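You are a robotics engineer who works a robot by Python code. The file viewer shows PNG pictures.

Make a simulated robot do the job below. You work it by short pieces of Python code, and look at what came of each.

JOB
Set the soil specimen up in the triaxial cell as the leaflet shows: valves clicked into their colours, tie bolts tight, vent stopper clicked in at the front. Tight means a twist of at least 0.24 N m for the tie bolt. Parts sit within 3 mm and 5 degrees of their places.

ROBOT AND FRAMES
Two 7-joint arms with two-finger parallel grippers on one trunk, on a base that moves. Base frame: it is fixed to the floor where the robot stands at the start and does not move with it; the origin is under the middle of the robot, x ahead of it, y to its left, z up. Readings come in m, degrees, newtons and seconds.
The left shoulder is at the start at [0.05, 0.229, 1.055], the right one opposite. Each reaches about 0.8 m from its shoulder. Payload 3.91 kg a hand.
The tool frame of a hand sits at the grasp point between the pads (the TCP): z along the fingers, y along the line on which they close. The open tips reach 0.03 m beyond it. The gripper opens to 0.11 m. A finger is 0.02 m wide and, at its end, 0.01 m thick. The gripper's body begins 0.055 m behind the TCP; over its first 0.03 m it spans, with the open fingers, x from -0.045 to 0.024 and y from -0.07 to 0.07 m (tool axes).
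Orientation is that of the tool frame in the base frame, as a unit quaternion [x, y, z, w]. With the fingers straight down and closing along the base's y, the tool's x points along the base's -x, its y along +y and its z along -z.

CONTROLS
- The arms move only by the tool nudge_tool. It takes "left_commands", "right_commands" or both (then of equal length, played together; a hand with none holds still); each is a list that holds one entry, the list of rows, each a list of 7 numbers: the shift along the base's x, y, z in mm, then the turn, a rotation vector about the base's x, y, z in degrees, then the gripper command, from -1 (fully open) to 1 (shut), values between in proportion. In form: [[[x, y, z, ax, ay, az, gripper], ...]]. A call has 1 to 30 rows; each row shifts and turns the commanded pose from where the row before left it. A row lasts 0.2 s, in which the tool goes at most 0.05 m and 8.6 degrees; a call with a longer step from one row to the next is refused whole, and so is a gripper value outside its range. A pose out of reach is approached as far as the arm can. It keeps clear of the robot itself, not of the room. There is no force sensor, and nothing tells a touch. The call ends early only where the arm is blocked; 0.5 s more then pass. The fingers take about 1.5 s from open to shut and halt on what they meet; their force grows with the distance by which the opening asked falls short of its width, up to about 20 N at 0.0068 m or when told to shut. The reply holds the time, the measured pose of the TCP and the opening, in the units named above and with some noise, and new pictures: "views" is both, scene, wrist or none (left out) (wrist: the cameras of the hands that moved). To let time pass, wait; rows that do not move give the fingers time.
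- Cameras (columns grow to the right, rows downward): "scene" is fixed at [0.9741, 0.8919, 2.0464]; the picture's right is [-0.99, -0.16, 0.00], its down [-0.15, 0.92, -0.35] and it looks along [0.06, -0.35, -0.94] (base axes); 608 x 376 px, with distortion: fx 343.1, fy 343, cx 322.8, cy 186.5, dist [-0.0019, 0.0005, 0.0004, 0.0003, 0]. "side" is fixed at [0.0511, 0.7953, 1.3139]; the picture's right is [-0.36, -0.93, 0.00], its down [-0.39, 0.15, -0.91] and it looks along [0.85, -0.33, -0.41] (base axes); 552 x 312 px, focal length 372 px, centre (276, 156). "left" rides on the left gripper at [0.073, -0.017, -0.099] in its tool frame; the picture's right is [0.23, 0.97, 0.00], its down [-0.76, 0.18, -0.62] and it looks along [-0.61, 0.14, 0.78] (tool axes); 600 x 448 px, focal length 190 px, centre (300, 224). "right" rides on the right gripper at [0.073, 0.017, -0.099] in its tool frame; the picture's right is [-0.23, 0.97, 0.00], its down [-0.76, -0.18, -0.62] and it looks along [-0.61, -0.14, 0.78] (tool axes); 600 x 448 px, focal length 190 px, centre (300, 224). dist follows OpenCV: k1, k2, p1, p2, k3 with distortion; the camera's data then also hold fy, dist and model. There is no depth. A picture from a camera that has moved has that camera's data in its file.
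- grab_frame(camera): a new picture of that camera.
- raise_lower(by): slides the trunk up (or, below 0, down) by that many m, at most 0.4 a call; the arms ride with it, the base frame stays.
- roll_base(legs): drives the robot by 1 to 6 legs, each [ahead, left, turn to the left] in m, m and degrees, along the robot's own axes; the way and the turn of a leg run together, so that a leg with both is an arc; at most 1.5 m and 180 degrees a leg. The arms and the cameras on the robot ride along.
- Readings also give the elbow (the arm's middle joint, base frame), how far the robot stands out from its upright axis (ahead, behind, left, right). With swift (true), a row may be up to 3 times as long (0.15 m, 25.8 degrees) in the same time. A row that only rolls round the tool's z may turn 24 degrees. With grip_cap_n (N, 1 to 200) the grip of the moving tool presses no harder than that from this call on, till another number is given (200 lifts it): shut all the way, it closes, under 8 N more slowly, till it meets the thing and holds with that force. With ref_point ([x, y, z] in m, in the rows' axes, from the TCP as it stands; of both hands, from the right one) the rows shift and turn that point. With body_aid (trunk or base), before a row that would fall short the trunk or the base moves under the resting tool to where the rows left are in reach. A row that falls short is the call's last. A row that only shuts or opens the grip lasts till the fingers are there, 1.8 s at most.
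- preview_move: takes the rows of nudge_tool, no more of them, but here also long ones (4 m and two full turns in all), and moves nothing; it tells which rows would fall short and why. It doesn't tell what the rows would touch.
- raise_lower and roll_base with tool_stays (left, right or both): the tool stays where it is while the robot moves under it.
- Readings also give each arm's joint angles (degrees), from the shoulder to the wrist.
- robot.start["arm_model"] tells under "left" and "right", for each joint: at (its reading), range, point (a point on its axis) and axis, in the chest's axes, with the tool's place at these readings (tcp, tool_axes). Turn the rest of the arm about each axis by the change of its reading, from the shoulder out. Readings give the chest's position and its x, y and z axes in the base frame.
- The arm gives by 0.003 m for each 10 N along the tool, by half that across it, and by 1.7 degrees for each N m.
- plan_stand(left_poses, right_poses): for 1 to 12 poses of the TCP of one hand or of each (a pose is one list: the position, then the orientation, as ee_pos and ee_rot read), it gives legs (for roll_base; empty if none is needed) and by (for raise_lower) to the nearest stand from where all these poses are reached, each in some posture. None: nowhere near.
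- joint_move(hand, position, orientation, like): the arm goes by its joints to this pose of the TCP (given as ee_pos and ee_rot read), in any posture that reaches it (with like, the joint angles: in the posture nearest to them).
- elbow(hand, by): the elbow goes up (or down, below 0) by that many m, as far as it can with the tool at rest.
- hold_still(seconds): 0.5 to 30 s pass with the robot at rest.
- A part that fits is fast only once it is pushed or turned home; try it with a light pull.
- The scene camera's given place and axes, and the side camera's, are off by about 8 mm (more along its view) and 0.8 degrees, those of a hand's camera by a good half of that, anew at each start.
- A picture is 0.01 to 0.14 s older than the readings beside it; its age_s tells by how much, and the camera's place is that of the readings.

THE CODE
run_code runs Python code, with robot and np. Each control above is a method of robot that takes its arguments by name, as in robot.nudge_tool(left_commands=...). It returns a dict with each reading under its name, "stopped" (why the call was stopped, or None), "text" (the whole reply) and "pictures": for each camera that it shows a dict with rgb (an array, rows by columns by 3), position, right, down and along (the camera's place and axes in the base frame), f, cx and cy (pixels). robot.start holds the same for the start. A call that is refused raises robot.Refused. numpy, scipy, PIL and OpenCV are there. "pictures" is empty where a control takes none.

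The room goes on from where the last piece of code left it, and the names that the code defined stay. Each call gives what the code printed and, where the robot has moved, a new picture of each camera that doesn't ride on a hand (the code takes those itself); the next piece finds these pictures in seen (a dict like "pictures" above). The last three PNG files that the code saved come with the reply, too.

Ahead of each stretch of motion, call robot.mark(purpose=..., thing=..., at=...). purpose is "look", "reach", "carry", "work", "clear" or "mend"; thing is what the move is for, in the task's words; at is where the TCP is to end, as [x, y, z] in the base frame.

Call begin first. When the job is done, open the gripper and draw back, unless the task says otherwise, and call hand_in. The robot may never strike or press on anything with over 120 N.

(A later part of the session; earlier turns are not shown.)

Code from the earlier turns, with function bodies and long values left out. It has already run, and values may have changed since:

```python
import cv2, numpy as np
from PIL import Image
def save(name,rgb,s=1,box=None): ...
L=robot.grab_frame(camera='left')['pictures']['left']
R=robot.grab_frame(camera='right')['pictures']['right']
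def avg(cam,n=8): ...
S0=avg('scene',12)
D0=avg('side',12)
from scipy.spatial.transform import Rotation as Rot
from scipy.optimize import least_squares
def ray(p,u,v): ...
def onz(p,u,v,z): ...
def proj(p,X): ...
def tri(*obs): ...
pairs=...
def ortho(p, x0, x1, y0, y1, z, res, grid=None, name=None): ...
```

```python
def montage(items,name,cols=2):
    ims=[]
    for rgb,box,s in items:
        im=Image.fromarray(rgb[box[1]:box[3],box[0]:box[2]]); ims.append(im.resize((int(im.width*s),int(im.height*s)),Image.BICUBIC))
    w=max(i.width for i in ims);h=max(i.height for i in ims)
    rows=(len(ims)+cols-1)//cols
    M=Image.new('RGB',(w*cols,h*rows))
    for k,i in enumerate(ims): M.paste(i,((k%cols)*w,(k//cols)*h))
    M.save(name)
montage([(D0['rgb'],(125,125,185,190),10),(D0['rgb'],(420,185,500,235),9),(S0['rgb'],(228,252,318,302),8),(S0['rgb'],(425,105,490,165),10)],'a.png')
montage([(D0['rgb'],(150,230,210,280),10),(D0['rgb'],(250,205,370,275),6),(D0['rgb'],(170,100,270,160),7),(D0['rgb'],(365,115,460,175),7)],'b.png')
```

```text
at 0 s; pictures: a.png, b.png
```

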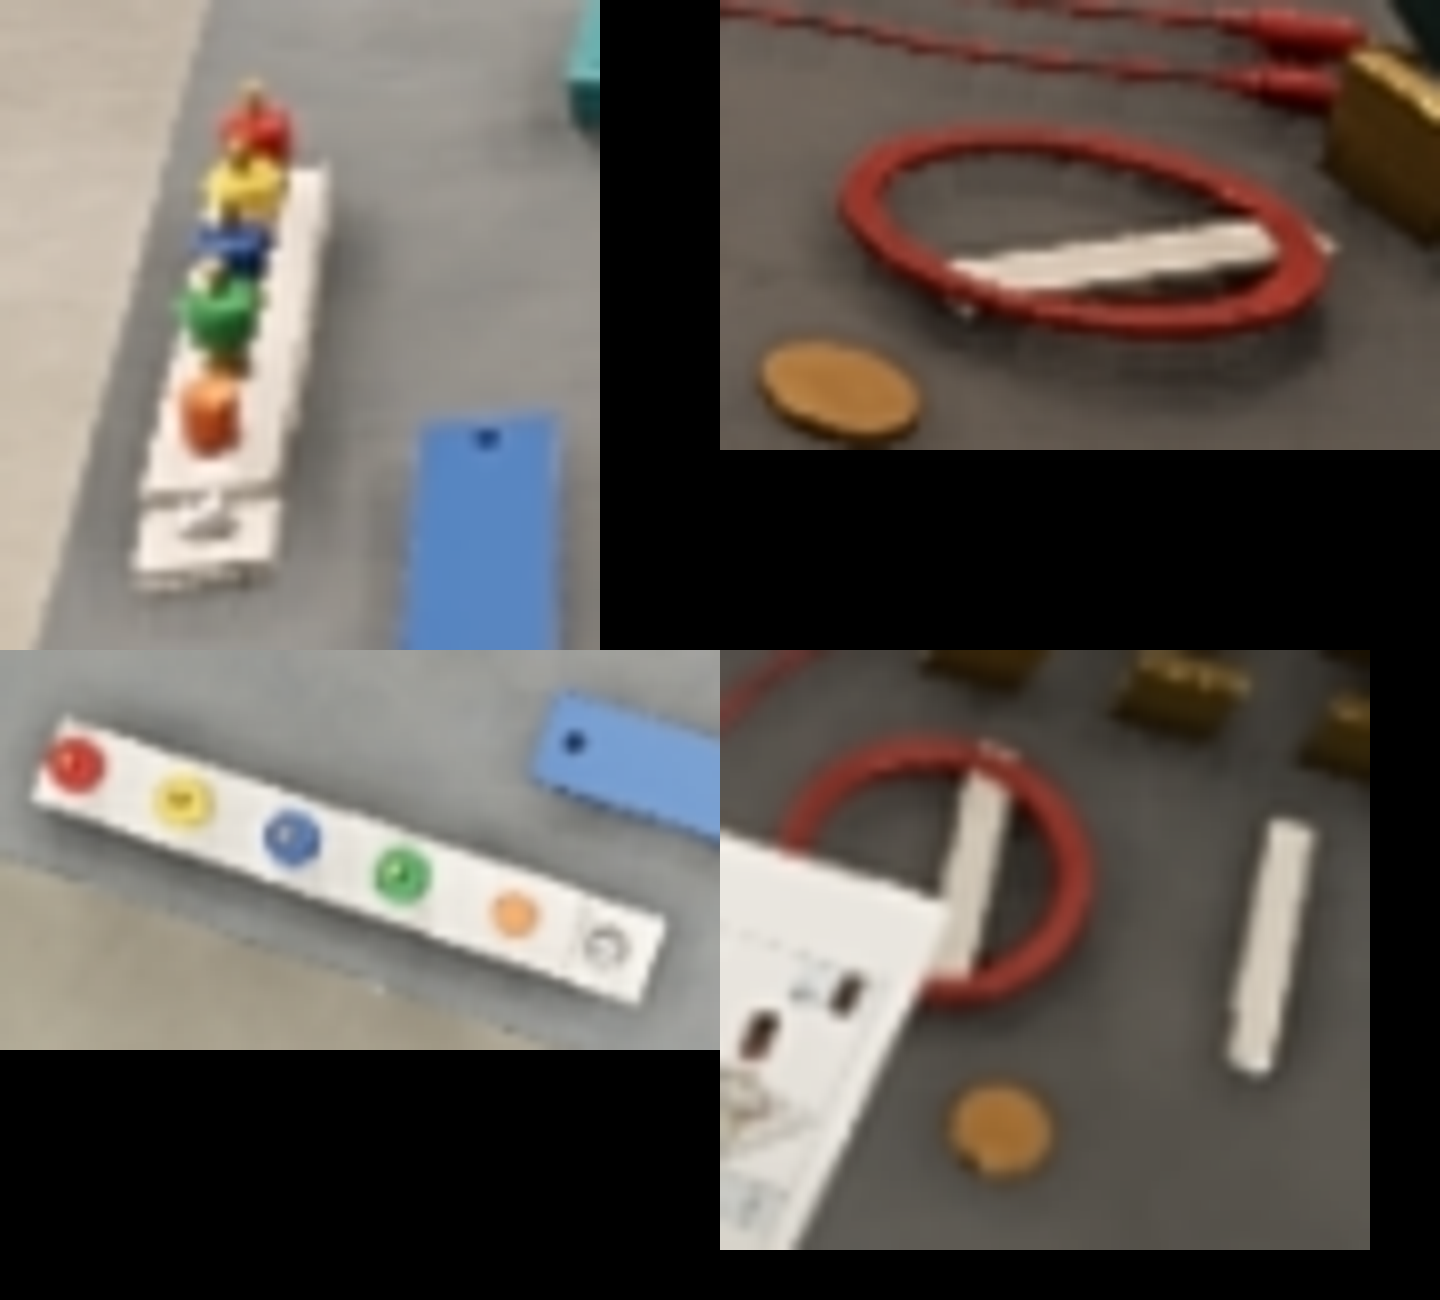

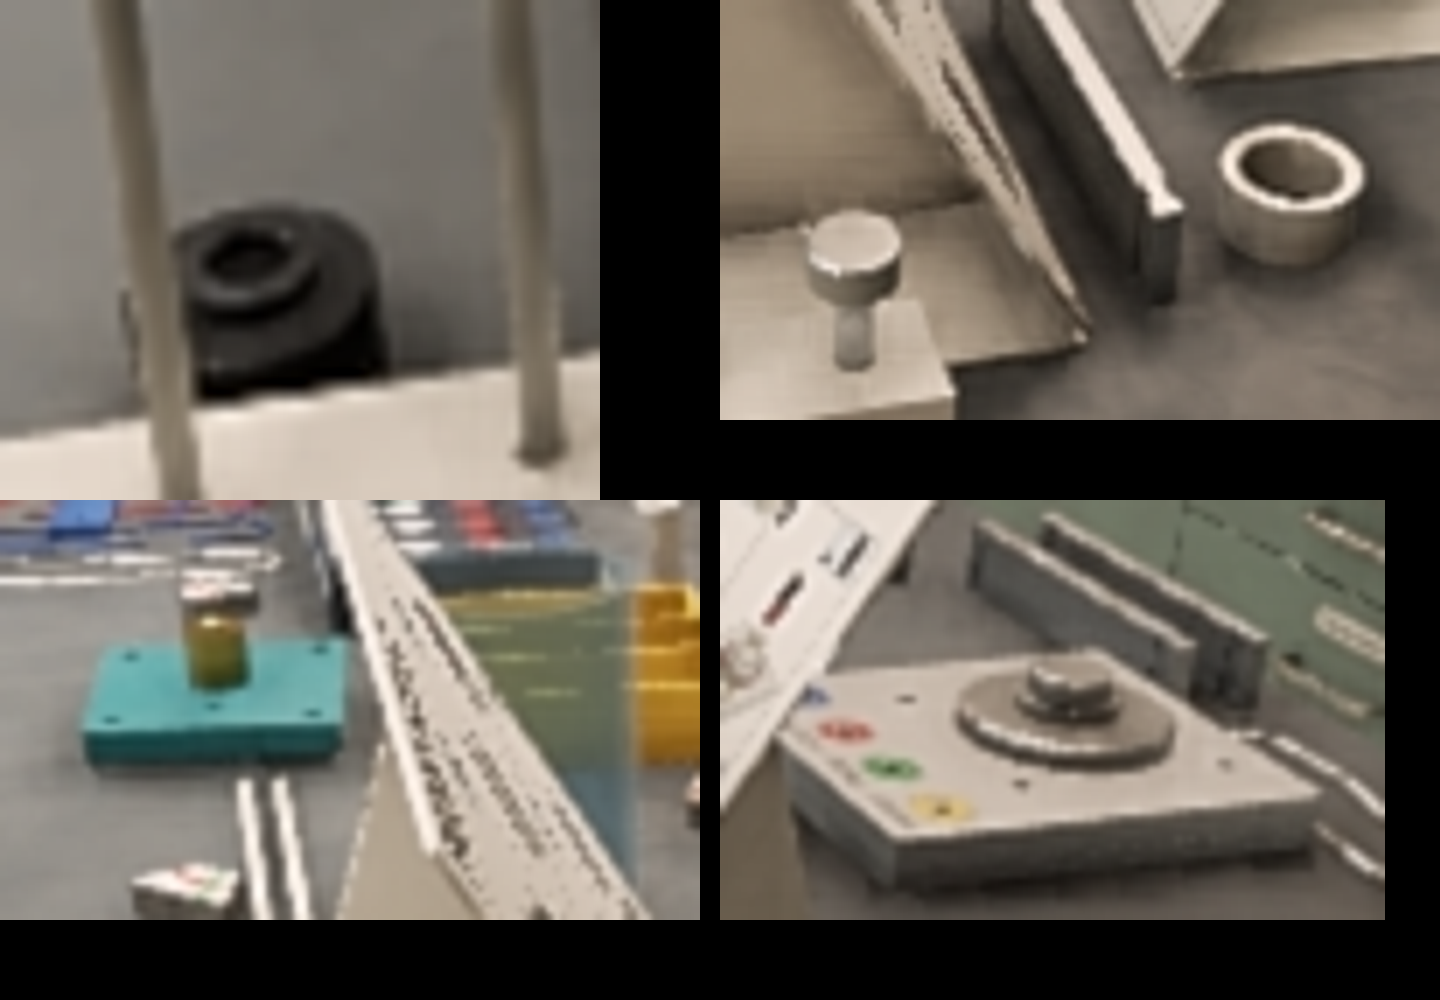

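```python
for k,(u,v) in {'sack':(62,290),'sack2':(0,228),'cab corner':(238,340),'cab far':(345,495),'legSW':(648,218),'legNW':(963,192)}.items(): print(k,onz(R,u/2,v/2,0.0))
AM=robot.start['arm_model']
def fk_chest(hand,q,full=False):
    m=AM[hand]; T=np.eye(4); pts=[]; axs=[]
    for i in range(7):
        a=np.array(m['axis'][i]);a=a/np.linalg.norm(a);p=np.array(m['point'][i])
        pts.append(T[:3,:3]@p+T[:3,3]); axs.append(T[:3,:3]@a)
        Ri=Rot.from_rotvec(a*np.radians(q[i]-m['at'][i])).as_matrix()
        Ti=np.eye(4);Ti[:3,:3]=Ri;Ti[:3,3]=p-Ri@p
        T=T@Ti
    pos=T[:3,:3]@np.array(m['tcp'])+T[:3,3]; Rm=T[:3,:3]@np.array(m['tool_axes']).T
    return (pos,Rm,np.array(pts),np.array(axs)) if full else (pos,Rm)
for h in ['left','right']:
    print(h,fk_chest(h,AM[h]['at'],True))
    print(fk_chest(h,[0,0,0,0,0,0,0],True))
# map of the floor from both hand cameras
a=ortho(R,-1.5,2.0,-2.2,1.8,0.0,0.005,0.5); b=ortho(L,-1.5,2.0,-2.2,1.8,0.0,0.005,0.5)
Image.fromarray(np.hstack([a,b])).save('a.png')
```

```text
sack [ 0.2225 -1.6926  0.    ]
sack2 [ 0.0629 -1.6806  0.    ]
cab corner [ 0.4674 -1.3169  0.    ]
cab far [ 1.1556 -1.4305  0.    ]
legSW [ 0.4355 -0.003   0.    ]
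legNW [0.5625 0.7822 0.    ]
left (array([0.378 , 0.1756, 0.0377]), array([[-1.    , -0.0016,  0.0003],
       [-0.0016,  1.    , -0.0001],
       [-0.0003, -0.0001, -1.    ]]), array([[0.05  , 0.1646, 0.    ],
       [0.05  , 0.229 , 0.    ],
       [0.1143, 0.2915, 0.0246],
       [0.2742, 0.4232, 0.0924],
       [0.3182, 0.3503, 0.141 ],
       [0.3779, 0.1756, 0.2277],
       [0.3779, 0.1756, 0.1727]]), array([[ 0.    , -1.    ,  0.    ],
       [-0.3577,  0.    ,  0.9338],
       [-0.6915, -0.6721, -0.2649],
       [ 0.531 , -0.2242, -0.8172],
       [-0.2929,  0.8563, -0.4253],
       [ 0.9461,  0.3238,  0.0003],
       [-0.0003,  0.0001,  1.    ]]))
(array([ 0.0502,  0.2291, -0.8   ]), array([[-1.    ,  0.0001, -0.    ],
       [ 0.0001,  1.    ,  0.    ],
       [ 0.    ,  0.    , -1.    ]]), array([[ 0.05  ,  0.1646,  0.    ],
       [ 0.05  ,  0.229 ,  0.    ],
       [ 0.05  ,  0.229 , -0.093 ],
       [ 0.0701,  0.229 , -0.31  ],
       [ 0.0501,  0.229 , -0.406 ],
       [ 0.0501,  0.2291, -0.61  ],
       [ 0.0501,  0.2291, -0.665 ]]), array([[ 0.    , -1.    ,  0.    ],
       [ 1.    ,  0.    , -0.    ],
       [-0.    ,  0.    ,  1.    ],
       [-0.0001, -1.    ,  0.    ],
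       [ 0.    , -0.    ,  1.    ],
       [-0.0001, -1.    ,  0.    ],
       [ 0.    , -0.    ,  1.    ]]))
right (array([ 0.3342, -0.1118,  0.0014]), array([[-1.    ,  0.0004, -0.0002],
       [ 0.0004,  1.    ,  0.    ],
       [ 0.0002,  0.    , -1.    ]]), array([[ 0.05  , -0.1646,  0.    ],
       [ 0.05  , -0.229 ,  0.    ],
       [ 0.1273, -0.2788,  0.0138],
       [ 0.3156, -0.3799,  0.0566],
       [ 0.334 , -0.2964,  0.1046],
       [ 0.3342, -0.1118,  0.1914],
       [ 0.3342, -0.1118,  0.1364]]), array([[ 0.    , -1.    ,  0.    ],
       [ 0.1751,  0.    , -0.9845],
       [ 0.8317, -0.5352,  0.1479],
       [-0.3984, -0.3896,  0.8303],
       [ 0.0011,  0.9051,  0.4252],
       [-1.    ,  0.0011,  0.0002],
       [-0.0002,  0.    , -1.    ]]))
(array([ 0.0501, -0.2289, -0.8   ]), array([[-1.,  0., -0.],
       [ 0.,  1.,  0.],
       [ 0.,  0., -1.]]), array([[ 0.05  , -0.1646,  0.    ],
       [ 0.05  , -0.229 ,  0.    ],
       [ 0.05  , -0.229 , -0.093 ],
       [ 0.0701, -0.2289, -0.31  ],
       [ 0.0501, -0.2289, -0.406 ],
       [ 0.05  , -0.2289, -0.61  ],
       [ 0.05  , -0.2289, -0.665 ]]), array([[ 0.    , -1.    ,  0.    ],
       [-1.    ,  0.    ,  0.0001],
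       [-0.0001,  0.0001, -1.    ],
       [ 0.    , -1.    , -0.    ],
       [-0.0001,  0.    , -1.    ],
       [-0.    , -1.    , -0.    ],
       [-0.    ,  0.    , -1.    ]]))
at 0 s; pictures: a.png
```

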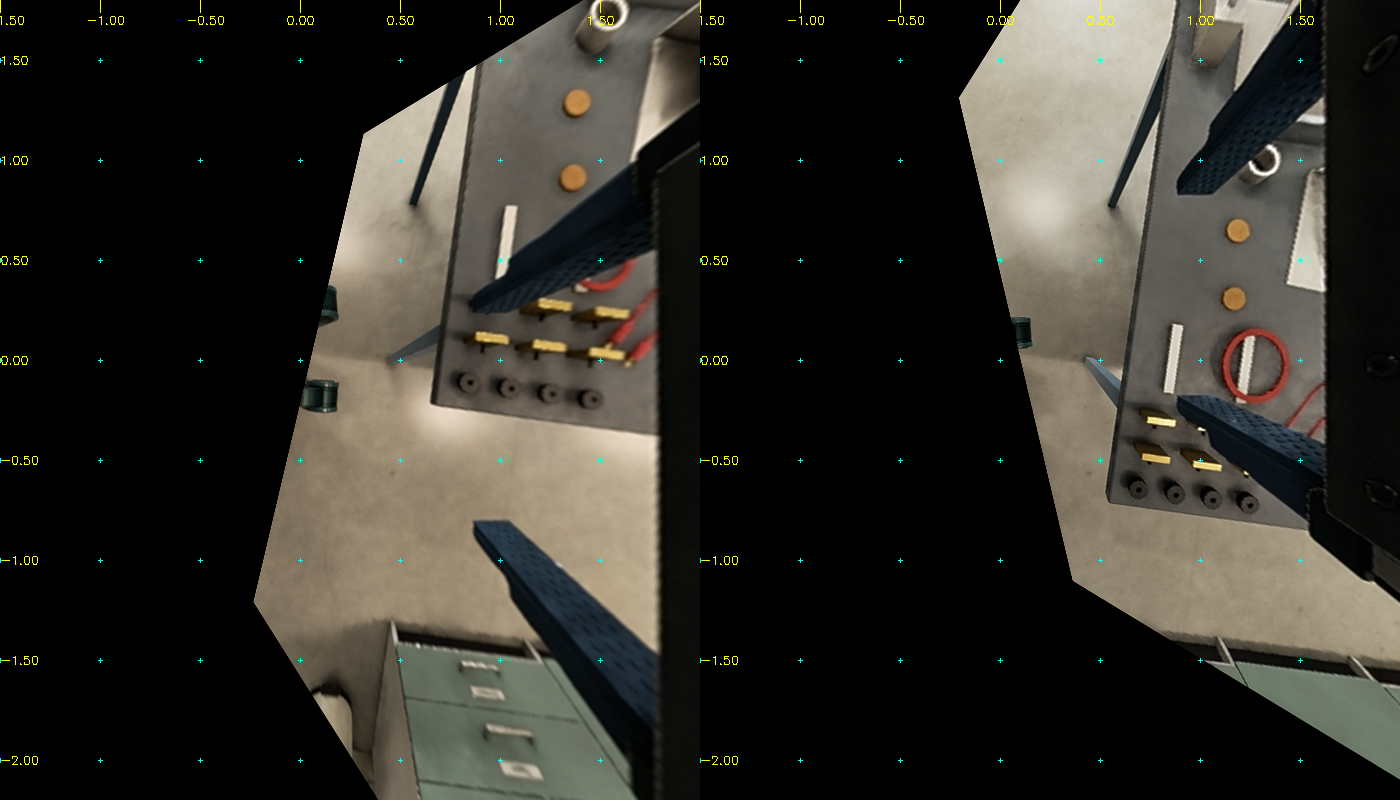

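```python
ps=[robot.grab_frame(camera='left') for i in range(6)]
print(ps[0].keys())
for p in ps: print(p['pictures']['left']['position'],p['pictures']['left']['along'])
r=robot.preview_move(left_commands=[[[0,0,10,0,0,0,-1]]]); print(r)
import inspect
print([m for m in dir(robot) if not m.startswith('_')])
PSI=np.radians(-8.3); O_T=np.array([0.3527,-0.1326])
U=np.array([np.cos(PSI),np.sin(PSI),0]);V=np.array([-np.sin(PSI),np.cos(PSI),0]);Z=np.array([0,0,1.])
def W(u,v,z=0): return np.array([*O_T,0])+U*u+V*v+Z*z
def TT(p):
    p=np.asarray(p,float); d=p[:2]-O_T; return np.array([d@U[:2],d@V[:2],*p[2:]])
for k,(a,b) in pairs.items(): print(k,TT(tri((S0,a[0]/3,a[1]/3),(D0,b[0]/3,b[1]/3))[0]))
for c in [(0.5159,0.937),(2.1175,0.699),(1.975,-0.344),(0,0),(0.4674,-1.3169),(1.1556,-1.4305)]: print(TT(c))
print('leaf2',TT(tri((S0,1420/3,775/3),(D0,693/3,450/3))[0]),TT(tri((S0,982/3,645/3),(D0,640/3,265/3))[0]))
print('sign',TT(tri((S0,598/3,235/3),(D0,818/3,77/3))[0]),TT(tri((S0,245/3,146/3),(D0,757/3,52/3))[0]))
```

```text
dict_keys(['stopped', 'text', 'taken', 'pictures'])
[0.3054 0.1582 1.1918] [ 0.6065  0.1433 -0.7821]
[0.3054 0.1582 1.1918] [ 0.6065  0.1433 -0.7821]
[0.3054 0.1582 1.1918] [ 0.6065  0.1433 -0.7821]
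[0.3054 0.1582 1.1918] [ 0.6065  0.1433 -0.7821]
[0.3054 0.1582 1.1918] [ 0.6065  0.1433 -0.7821]
[0.3054 0.1582 1.1918] [ 0.6065  0.1433 -0.7821]
{'stopped': None, 'text': 'every row is in reach', 'every row is in reach': '', 'pictures': {}}
['Refused', 'start']
stone1 [0.1622 0.376  0.8257]
stone2 [0.1527 0.4858 0.8265]
sleeve top [0.1649 0.5925 0.8475]
knob1 [0.0598 0.8285 1.0307]
knob2 [0.0612 0.8878 1.0308]
knob3 [0.0622 0.9474 1.0302]
knob4 [0.064  1.0071 1.0298]
ped [0.5495 0.1947 0.8727]
leafTL [0.6749 0.4238 1.0729]
leafTR [0.2548 0.448  1.0751]
leafBR [0.2571 0.5985 0.8225]
leafBL [0.6763 0.5738 0.8204]
spec [1.1889 0.3793 0.8896]
boss [0.9151 0.8621 0.8734]
cap [0.1614 0.9426 0.8505]
orange [0.5961 1.0337 0.8463]
red [0.7919 1.0332 0.8642]
ram [0.0605 0.772  0.9217]
tableFL [1.6259 1.0704 0.8224]
[0.0071 1.082 ]
[1.6263 1.0776]
[1.6358 0.025 ]
[-0.3681  0.0803]
[ 0.2845 -1.1553]
[ 0.9819 -1.1684]
leaf2 [0.1117 0.8275 1.0781] [0.5391 0.8273 1.0723]
sign [1.0366 0.5592 1.1785] [1.4405 0.5702 1.182 ]
at 0 s; pictures: scene, side
```

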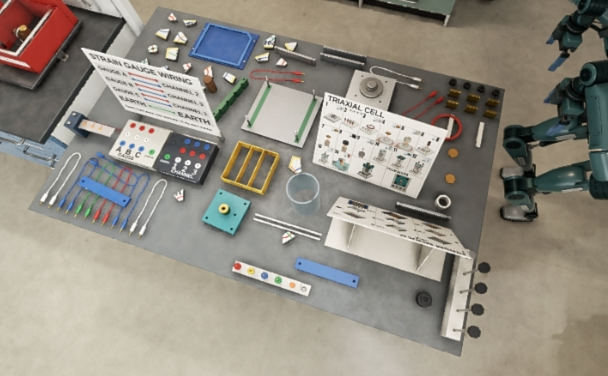

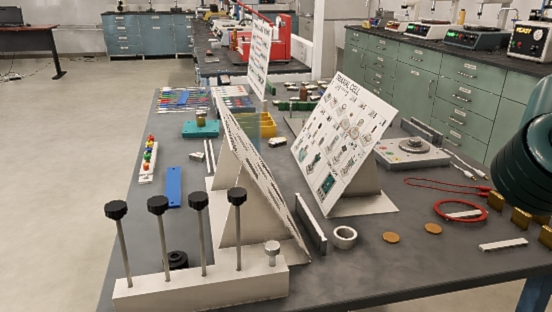

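```python
import pickle
st=dict(robot.start); LOG=[]
def upd(r,tag=''):
    global st
    if 'left_ee_pos' in r:
        st=dict(r); LOG.append((tag,{k:v for k,v in r.items() if k not in('pictures','text')}))
    if r.get('stopped'): print('STOPPED:',r['stopped'])
    return r
def pos(h): return np.array(st[h+'_ee_pos'],float)
def rot(h): return Rot.from_quat(st[h+'_ee_rot'])
def base(): return np.array(st['robot x, y, heading'],float)
PSD=np.degrees(PSI)
def DOWN(yawT):  # fingers down; yawT: direction (bench frame, deg) in which the hand camera looks
    return Rot.from_euler('z',yawT+PSD,degrees=True)*Rot.from_matrix(np.diag([-1.,1,-1]))
def yawT(Rm):
    x=-Rm.as_matrix()[:,0]; return (np.degrees(np.arctan2(x[1],x[0]))-PSD+180)%360-180
def show(hs=('left','right')):
    b=base(); print('t=%.1f'%st['time_s'],'base T',TT(b[:2]),'hd %.1f'%(b[2]-PSD),'chest z',st['chest position'][2])
    for h in hs:
        z=rot(h).as_matrix()[:,2]
        print(h,'T',TT(pos(h)),'yaw %.1f'%yawT(rot(h)),'zaxis(u,v) %.1f %.1f'%(np.degrees(z@U),np.degrees(z@V)),'w',st[h+'_gripper_width'],'q',st[h+'_joint angles'],'elb',TT(st[h+'_elbow']))
def ik(hand,p,Rm,stand,cz,q0=None,n=1):
    # stand: (u,v,headingT)
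    Rb=Rot.from_euler('z',stand[2]+PSD,degrees=True); c=W(stand[0],stand[1],cz)
    pc=Rb.inv().apply(p-c); Rc=Rb.inv()*Rm
    rg=np.array(AM[hand]['range'])
    q0=np.clip(np.array(q0 if q0 is not None else st[hand+'_joint angles'],float),rg[:,0]+.5,rg[:,1]-.5)
    def f(q):
        a,b=fk_chest(hand,q)
        return np.r_[(a-pc)*1000,np.degrees((Rot.from_matrix(b)*Rc.inv()).as_rotvec())*3,(q-q0)*0.004]
    s=least_squares(f,q0,bounds=(rg[:,0],rg[:,1]))
    e=f(s.x); pts=fk_chest(hand,s.x,True)[2]
    return s.x.round(0),round(np.linalg.norm(e[:3]),1),round(np.linalg.norm(e[3:6])/3,1),TT(Rb.apply(pts[3])+c).round(3)
N=(0.72,1.37,-90);So=(0.55,-0.26,90)
for cz in(1.06,1.15,1.22):
    print('cz',cz)
    print(' N left',ik('left',W(0.745,1.033,0.85),DOWN(0),N,cz))
    print(' N right',ik('right',W(0.695,1.033,0.85),DOWN(180),N,cz))
    print(' S left',ik('left',W(0.49,0.30,0.87),DOWN(180),So,cz))
    print(' S right',ik('right',W(0.61,0.30,0.87),DOWN(0),So,cz))
    print(' S right hi',ik('right',W(0.6,0.25,1.23),DOWN(0),So,cz))
```

```text
cz 1.06
 N left (array([ 83.,  22., -87., 117., -95.,  93.,   5.]), np.float64(0.0), np.float64(0.0), array([1.045, 1.026, 1.027]))
 N right (array([  76.,   21.,  -80.,  117., -100.,  100.,    4.]), np.float64(0.0), np.float64(0.0), array([0.399, 1.032, 0.989]))
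 S left (array([ 91.,  13., -91.,  64., -89.,  89., -39.]), np.float64(0.0), np.float64(0.0), array([0.269, 0.096, 1.063]))
 S right (array([ 86.,  13., -83.,  64., -96.,  94., -39.]), np.float64(0.0), np.float64(0.0), array([0.83 , 0.096, 1.041]))
 S right hi (array([ 137.,  -11., -147.,   21.,  -16.,  115.,  -65.]), np.float64(1.9), np.float64(0.8), array([0.707, 0.007, 1.271]))
cz 1.15
 N left (array([  67.,   22.,  -88.,  113., -112.,   93.,    1.]), np.float64(0.0), np.float64(0.0), array([1.045, 1.048, 1.034]))
 N right (array([  61.,   21.,  -82.,  113., -116.,   97.,   -2.]), np.float64(0.0), np.float64(0.0), array([0.397, 1.059, 1.011]))
 S left (array([ 82.,  12., -93.,  61., -95.,  82., -40.]), np.float64(0.0), np.float64(0.0), array([0.276, 0.094, 1.104]))
 S right (array([  78.,   12.,  -85.,   61., -102.,   86.,  -41.]), np.float64(0.0), np.float64(0.0), array([0.824, 0.091, 1.086]))
 S right hi (array([116.,   7., -80.,  54., -75., 115., -38.]), np.float64(0.0), np.float64(0.0), array([0.799, 0.067, 1.289]))
cz 1.22
 N left (array([  57.,   21.,  -89.,  107., -123.,   88.,   -4.]), np.float64(0.0), np.float64(0.0), array([1.042, 1.071, 1.059]))
 N right (array([  53.,   21.,  -85.,  107., -125.,   91.,   -6.]), np.float64(0.0), np.float64(0.0), array([0.398, 1.082, 1.044]))
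 S left (array([ 75.,   9., -95.,  54., -98.,  75., -43.]), np.float64(0.0), np.float64(0.0), array([0.292, 0.088, 1.138]))
 S right (array([  72.,    9.,  -88.,   55., -104.,   79.,  -44.]), np.float64(0.0), np.float64(0.0), array([0.809, 0.084, 1.123]))
 S right hi (array([106.,  12., -77.,  66., -81., 111., -32.]), np.float64(0.0), np.float64(0.0), array([0.825, 0.084, 1.31 ]))
at 0 s; pictures: none, as the robot has not moved
```

```python
def leg(a,b):
    th=np.radians((b[2]-a[2]+180)%360-180); h=np.radians(a[2]); d=np.array(b[:2])-np.array(a[:2])
    dl=np.array([np.cos(h)*d[0]+np.sin(h)*d[1],-np.sin(h)*d[0]+np.cos(h)*d[1]])
    if abs(th)>1e-4:
        Vm=np.array([[np.sin(th),-(1-np.cos(th))],[1-np.cos(th),np.sin(th)]])/th
        dl=np.linalg.solve(Vm,dl)
    return [round(float(dl[0]),4),round(float(dl[1]),4),round(float(np.degrees(th)),2)]
def baseT():
    b=base(); return np.array([*TT(b[:2]),b[2]-PSD])
def drive(*wps):
    a=baseT(); legs=[]
    for w in wps: legs.append(leg(a,w)); a=w
    print('legs',legs)
    r=upd(robot.roll_base(legs=legs),'drive'); show(); return r
def mark(purpose,thing,at): robot.mark(purpose=purpose,thing=thing,at=[round(float(x),3) for x in at])
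PICS={}
def snap(cam,name=None,n=4):
    p=avg(cam,n)
    if cam in('left','right'): p['tcp']=pos(cam); p['rot']=rot(cam); p['w']=st[cam+'_gripper_width']
    p['cam']=cam; p['base']=base()
    if name: PICS[name]=p
    return p
for c,p in(('left',L),('right',R)):
    snap(c,c[0]+'0')
PICS['S0']=S0;PICS['D0']=D0
mark('reach','valves',W(0.745,1.033,0.86))
r=upd(robot.raise_lower(by=0.15)); print(r['text'])
r=drive((-0.37,1.03,0),(0.05,1.45,-90),(0.72,1.37,-90)); print(r['text'])
snap('left','l1');snap('right','r1')
save('a.png',PICS['l1']['rgb'],2);save('b.png',PICS['r1']['rgb'],2)
```

```text
time_s: 2.5
left_ee_pos: [0.3784, 0.1753, 1.2413]
left_ee_rot: [-0.001, 1.0, 0.0, 0.0]
left_gripper_width: 0.1101
left_joint angles: [111.1, 42.3, -72.6, 105.1, -64.5, 115.0, -108.9]
left_elbow: [0.2743, 0.4262, 1.2987]
right_ee_pos: [0.3343, -0.1126, 1.2057]
right_ee_rot: [0.0, 1.0, 0.0, 0.0]
right_gripper_width: 0.11
right_joint angles: [100.1, 32.4, -62.5, 114.9, -66.6, 115.2, -90.1]
right_elbow: [0.316, -0.3788, 1.2629]
trunk travel left (down, up): [-0.425, 0.078]
robot x, y, heading: [0.0026, -0.0004, -0.1]
stands out: [0.423, 0.295, 0.491, 0.448]
chest position: [0.0002, -0.0004, 1.2046]
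chest axes: [[1.0, 0.0, -0.0002], [0.0, 1.0, 0.0], [0.0002, 0.0, 1.0]]
legs [[0.0635, 0.9484, -8.2], [0.0, 0.6597, -90.0], [0.08, 0.67, 0.0]]
t=22.8 base T [0.7212 1.3538] hd -90.3 chest z 1.2049
left T [0.8933 0.9743 1.2426] yaw -90.1 zaxis(u,v) 0.0 0.0 w 0.1101 q [111.2, 42.3, -72.6, 105.0, -64.4, 115.1, -108.9] elb [1.1404 1.0771 1.2984]
right T [0.6063 1.0206 1.2063] yaw -90.3 zaxis(u,v) -0.1 0.1 w 0.11 q [100.1, 32.3, -62.5, 114.8, -66.5, 115.2, -90.0] elb [0.3394 1.0423 1.2626]
time_s: 22.8
left_ee_pos: [1.3773, 0.7025, 1.2426]
left_ee_rot: [0.757, 0.653, 0.0, 0.0]
left_gripper_width: 0.1101
left_joint angles: [111.2, 42.3, -72.6, 105.0, -64.4, 115.1, -108.9]
left_elbow: [1.6366, 0.7686, 1.2984]
right_ee_pos: [1.1, 0.7898, 1.2063]
right_ee_rot: [0.758, 0.652, 0.0, -0.001]
right_gripper_width: 0.11
right_joint angles: [100.1, 32.3, -62.5, 114.8, -66.5, 115.2, -90.0]
right_elbow: [0.839, 0.8498, 1.2626]
trunk travel left (down, up): [-0.425, 0.078]
robot x, y, heading: [1.2618, 1.1029, -98.6]
stands out: [0.424, 0.295, 0.491, 0.448]
chest position: [1.2613, 1.1029, 1.2049]
chest axes: [[-0.1494, -0.9888, -0.0006], [0.9888, -0.1494, -0.0001], [0.0, -0.0007, 1.0]]
cut short: leg 2
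at 23 s; pictures: scene, side, a.png, b.png
```

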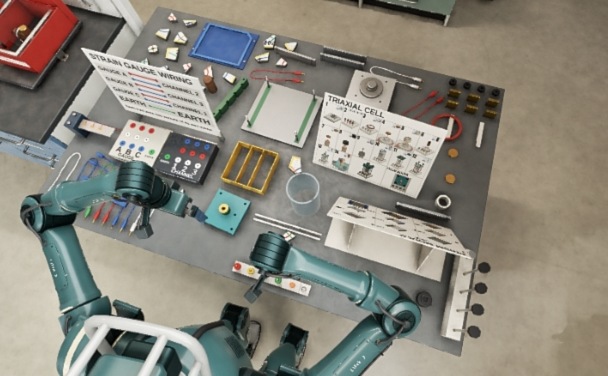

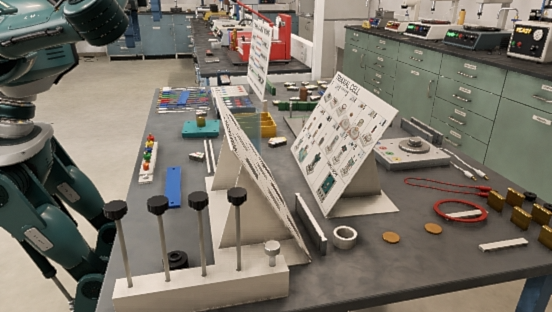

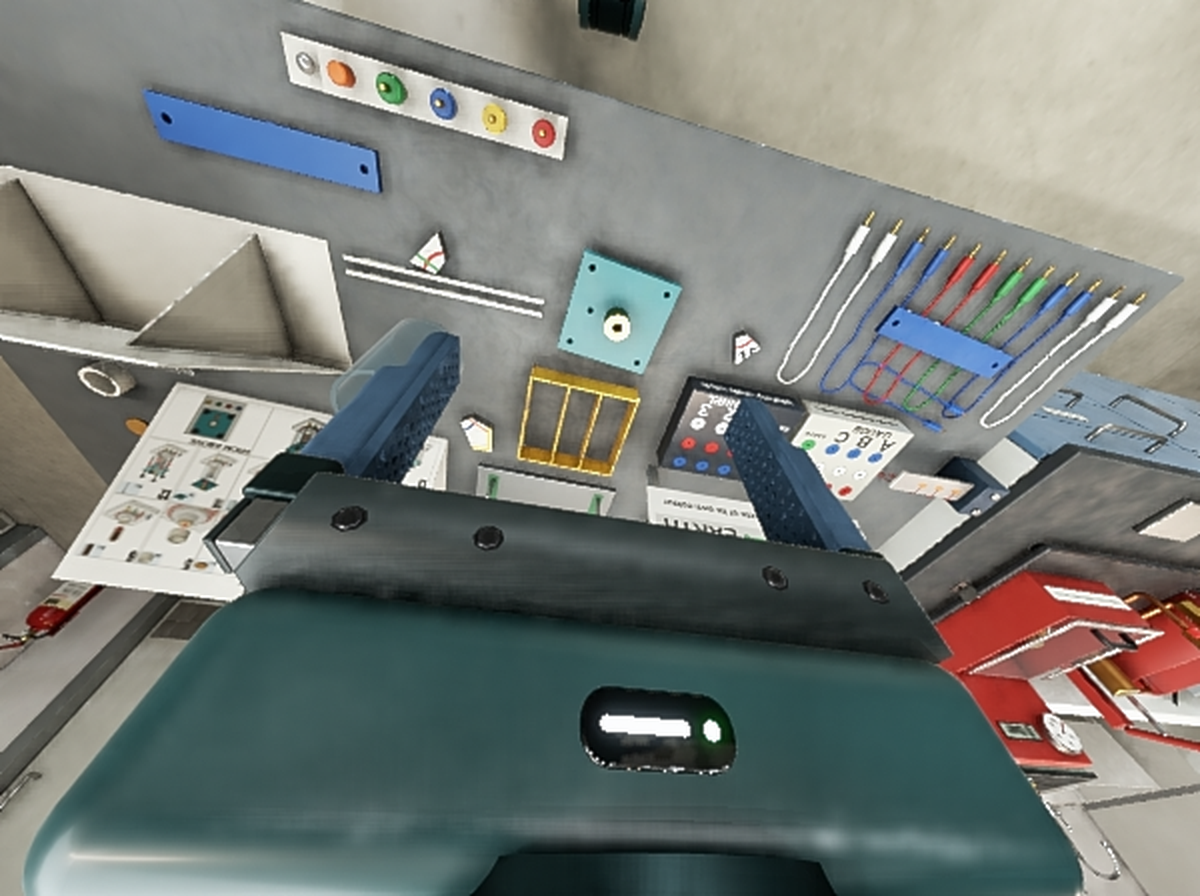

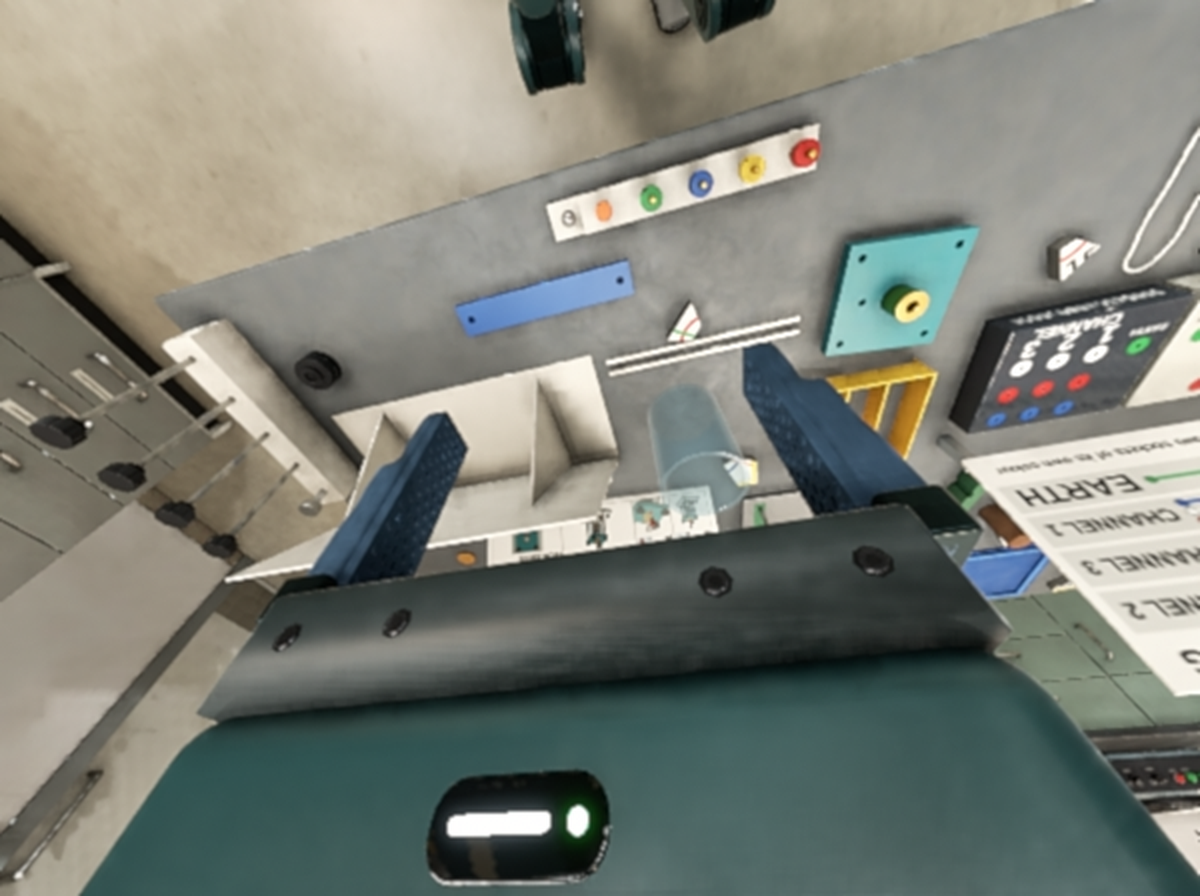

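```python
r1=PICS['r1'];l1=PICS['l1']
for k,(u,v) in {'toe1':(68,268),'toe2':(228,425),'toe0':(0,215),'wall':(240,610),'wall2':(0,850)}.items(): print(k,TT(onz(r1,u/2,v/2,0.0)))
def crop(p,box,s,name=None,step=10,pts=None):
    x0,y0,x1,y1=box
    im=np.array(Image.fromarray(p['rgb'][y0:y1,x0:x1]).resize((int((x1-x0)*s),int((y1-y0)*s)),Image.BICUBIC))
    for x in range((x0//step+1)*step,x1,step):
        c=int((x-x0)*s); cv2.line(im,(c,0),(c,8),(255,255,0),1); cv2.putText(im,str(x),(c-12,20),0,0.38,(255,255,0),1)
    for y in range((y0//step+1)*step,y1,step):
        r=int((y-y0)*s); cv2.line(im,(0,r),(8,r),(255,255,0),1); cv2.putText(im,str(y),(10,r+4),0,0.38,(255,255,0),1)
    if pts is not None:
        for q in np.atleast_2d(pts):
            if np.all(np.abs(q)<5000): cv2.circle(im,(int(round((q[0]-x0)*s)),int(round((q[1]-y0)*s))),1,(0,255,255),-1)
    if name: Image.fromarray(im).save(name)
    return im
crop(l1,(135,10,295,90),9,'a.png');crop(r1,(265,50,425,130),9,'b.png')
S1=snap('scene','S1');D1=snap('side','D1')
crop(D1,(0,60,200,312),4,'c.png',20);
```

```text
toe1 [-1.1029  1.191   0.    ]
toe2 [-1.1116  0.5634  0.    ]
toe0 [-1.1411  1.3498  0.    ]
wall [-2.2823 -0.7074  0.    ]
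wall2 [-19.8395 -10.2881   0.    ]
at 23 s; pictures: a.png, b.png, c.png
```

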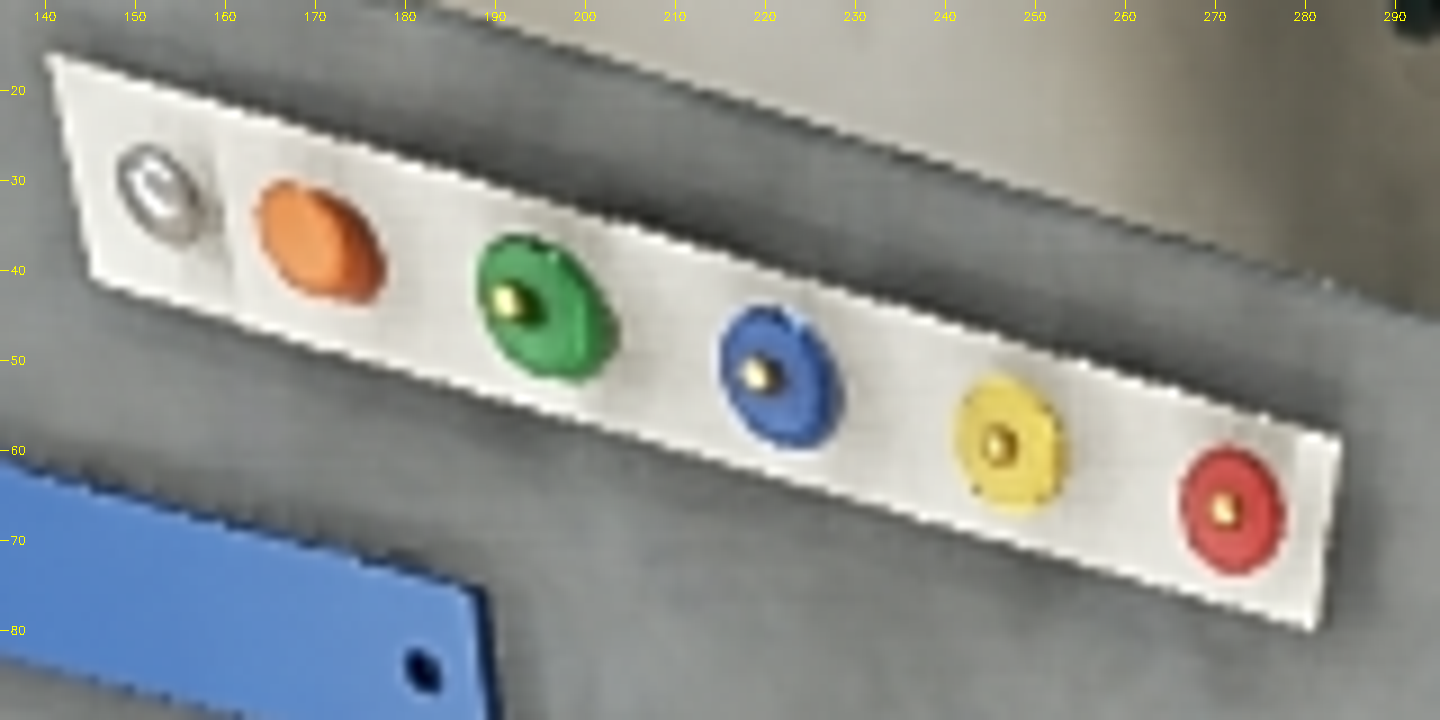

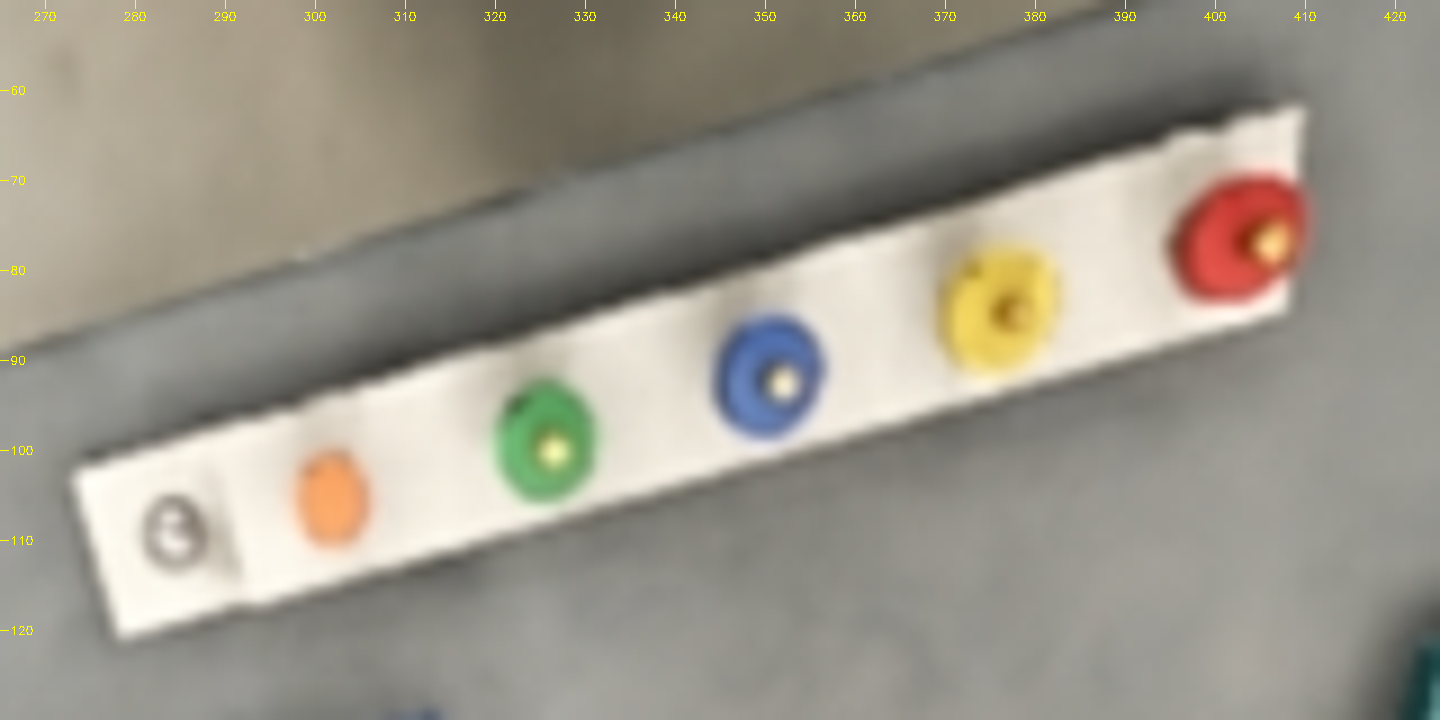

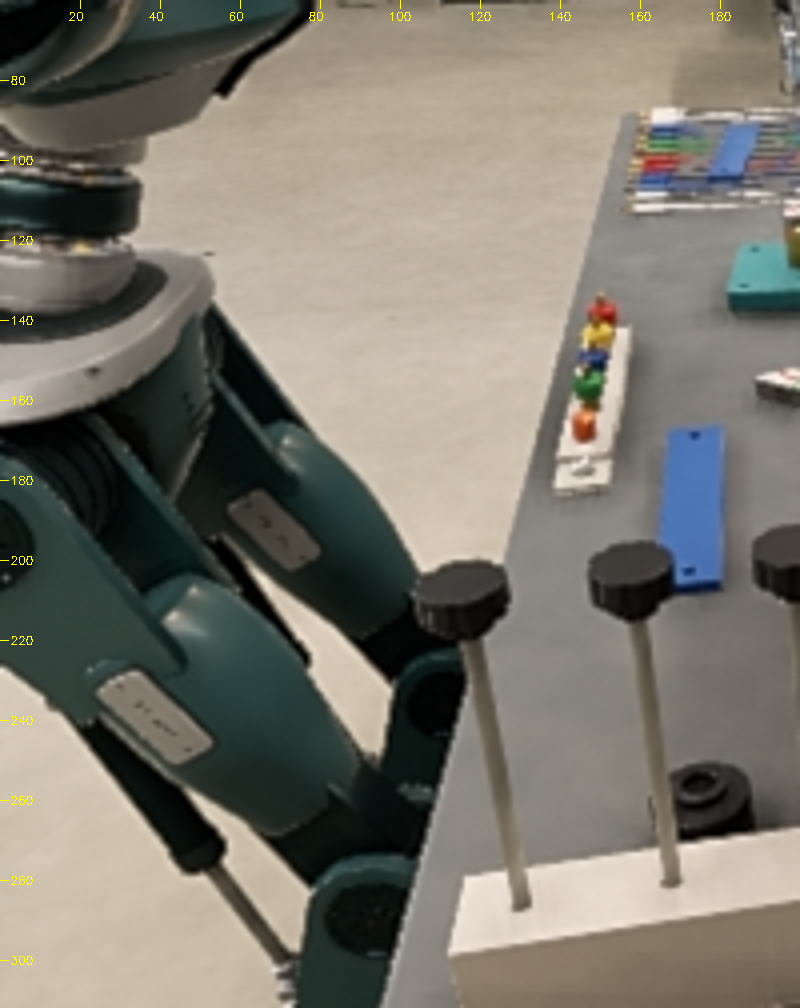

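```python
from scipy.spatial.transform import Slerp
obsv={'green':((191.7,43.4),(326.7,100.1)),'blue':((219.4,51.4),(352.1,92.7)),'yellow':((245.9,59.3),(378.1,84.9)),'red':((271.0,66.4),(406.4,77)),
'stripNE':((284.1,58.6),(410.2,61.4)),'stripNW':((140.0,15.8),(272.8,102.3)),'stripSW':((145.2,41.4),(278,121.2)),'stripSE':((281.2,80.2),(408.2,84.8))}
for k,(a,b) in obsv.items():
    X,e=tri((l1,*a),(r1,*b)); print(k,TT(X),e)
GRIP={'left':0.11,'right':0.11}
def gval(w): return float(np.clip(1-2*w/0.11,-1,1))
CMD={}
def sync(hs=('left','right')):
    for h in hs: CMD[h]=(pos(h),rot(h))
def dense(p0,R0,w0,wps,rad):
    P=[p0]+[np.asarray(w[0],float) for w in wps]; Rs=[R0]; Ws=[w0]
    for w in wps:
        Rs.append(w[1] if len(w)>1 and w[1] is not None else Rs[-1]); Ws.append(w[2] if len(w)>2 and w[2] is not None else Ws[-1])
    P=np.array(P); n=len(P)-1; s=np.linspace(0,n,n*200+1); i=np.minimum(s.astype(int),n-1); f=s-i
    X=P[i]+(P[i+1]-P[i])*f[:,None]
    for k in range(1,n):
        la=np.linalg.norm(P[k]-P[k-1]);lb=np.linalg.norm(P[k+1]-P[k])
        if la<1e-5 or lb<1e-5: continue
        fa=min(rad/la,0.5);fb=min(rad/lb,0.5)
        A=P[k]+(P[k-1]-P[k])*fa;B=P[k]+(P[k+1]-P[k])*fb
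        m=(s>=k-fa)&(s<=k+fb); t=np.where(s[m]<k,0.5*(s[m]-k+fa)/fa,0.5+0.5*(s[m]-k)/fb)[:,None]
        X[m]=(1-t)**2*A+2*t*(1-t)*P[k]+t*t*B
    RR=Slerp(np.arange(n+1),Rot.from_quat([r.as_quat() for r in Rs]))(s)
    return X,RR,np.interp(s,np.arange(n+1),Ws)
def plan(paths,v=0.042,wv=7.8,rad=0.05,nmin=2,delay={}):
    D={};ns={}
    for h,wps in paths.items():
        X,RR,Ws=dense(*CMD[h],GRIP[h],wps,rad)
        c=np.maximum(np.linalg.norm(np.diff(X,axis=0),axis=1)/v,np.degrees((RR[1:]*RR[:-1].inv()).magnitude())/wv)+1e-9
        C=np.r_[0,np.cumsum(c)]; n=max(nmin,int(np.ceil(C[-1]+1.5)))
        wt=np.ones(n); 
        if n>=4: wt[0]=0.55;wt[-1]=0.3;wt[-2]=0.7
        elif n>=2: wt[-1]=0.5
        t=np.r_[0,np.cumsum(wt)]/wt.sum()*C[-1]
        idx=np.clip(np.searchsorted(C,t-1e-9),0,len(C)-1); idx[0]=0; idx[-1]=len(C)-1
        idx=np.r_[np.zeros(delay.get(h,0),int),idx]
        D[h]=(X[idx],RR[idx],Ws[idx]); ns[h]=len(idx)-1
    N=max(ns.values()); rows={}
    for h,(X,RR,Ws) in D.items():
        rs=[]
        for k in range(N):
            if k<ns[h]: rs.append([*((X[k+1]-X[k])*1000),*np.degrees((RR[k+1]*RR[k].inv()).as_rotvec()),gval(Ws[k+1])])
            else: rs.append([0,0,0,0,0,0,gval(Ws[-1])])
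        rows[h]=[[round(float(x),4) for x in r] for r in rs]
    return rows,{h:(D[h][0][-1],D[h][1][-1],D[h][2][-1]) for h in D}
def go(paths,pv=False,quiet=False,cap=None,**kw):
    rows,ends=plan(paths,**kw); N=len(next(iter(rows.values())))
    if pv:
        r=robot.preview_move(**{h+'_commands':[rs[:30]] for h,rs in rows.items()}); print(N,'rows',r['text']); return r
    for a in range(0,N,30):
        args={h+'_commands':[rs[a:a+30]] for h,rs in rows.items()}
        if cap: args['grip_cap_n']=cap
        r=upd(robot.nudge_tool(views='none',**args),'go')
        extra=[k for k in r if k not in robot.start and k!='pictures']
        if extra: print({k:r[k] for k in extra})
        if r.get('stopped'):
            sync(paths.keys()); show(tuple(paths)); raise RuntimeError('stopped')
    for h,(p,Rr,w) in ends.items():
        CMD[h]=(p,Rr);GRIP[h]=w
        e=pos(h)-p; er=np.degrees((rot(h)*Rr.inv()).as_rotvec())
        if not quiet: print(h,N,'rows; at',TT(pos(h)),'err mm(u,v,z) %.1f %.1f %.1f'%(e@U*1e3,e@V*1e3,e[2]*1e3),'deg',np.array([er@U,er@V,er[2]]).round(2),'w',st[h+'_gripper_width'],'q',st[h+'_joint angles'])
    return r
sync()
pth={'left':[(W(0.745,1.033,0.96),DOWN(0),0.045)]}
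go(pth,pv=True)
```

```text
green [0.6669 1.0406 0.8476] [array([-0.2,  1.8]), array([ 0.1, -1.6])]
blue [0.7178 1.0409 0.8476] [array([-0.3,  1.6]), array([ 0.1, -1.5])]
yellow [0.7681 1.0412 0.8464] [array([-0.3,  1.3]), array([ 0.2, -1.3])]
red [0.8183 1.0416 0.8513] [array([-0.3,  1.2]), array([ 0.3, -1.3])]
stripNE [0.8391 1.0606 0.8133] [array([-0.2,  0.9]), array([ 0.2, -1. ])]
stripNW [0.5523 1.0589 0.7983] [array([0. , 1.8]), array([-0.1, -1.4])]
stripSW [0.5527 1.0209 0.7996] [array([-0.2,  2.2]), array([-0.1, -1.8])]
stripSE [0.839  1.0229 0.8144] [array([-0.3,  1.1]), array([ 0.3, -1.2])]
14 rows every row is in reach
at 23 s; pictures: scene, side
```

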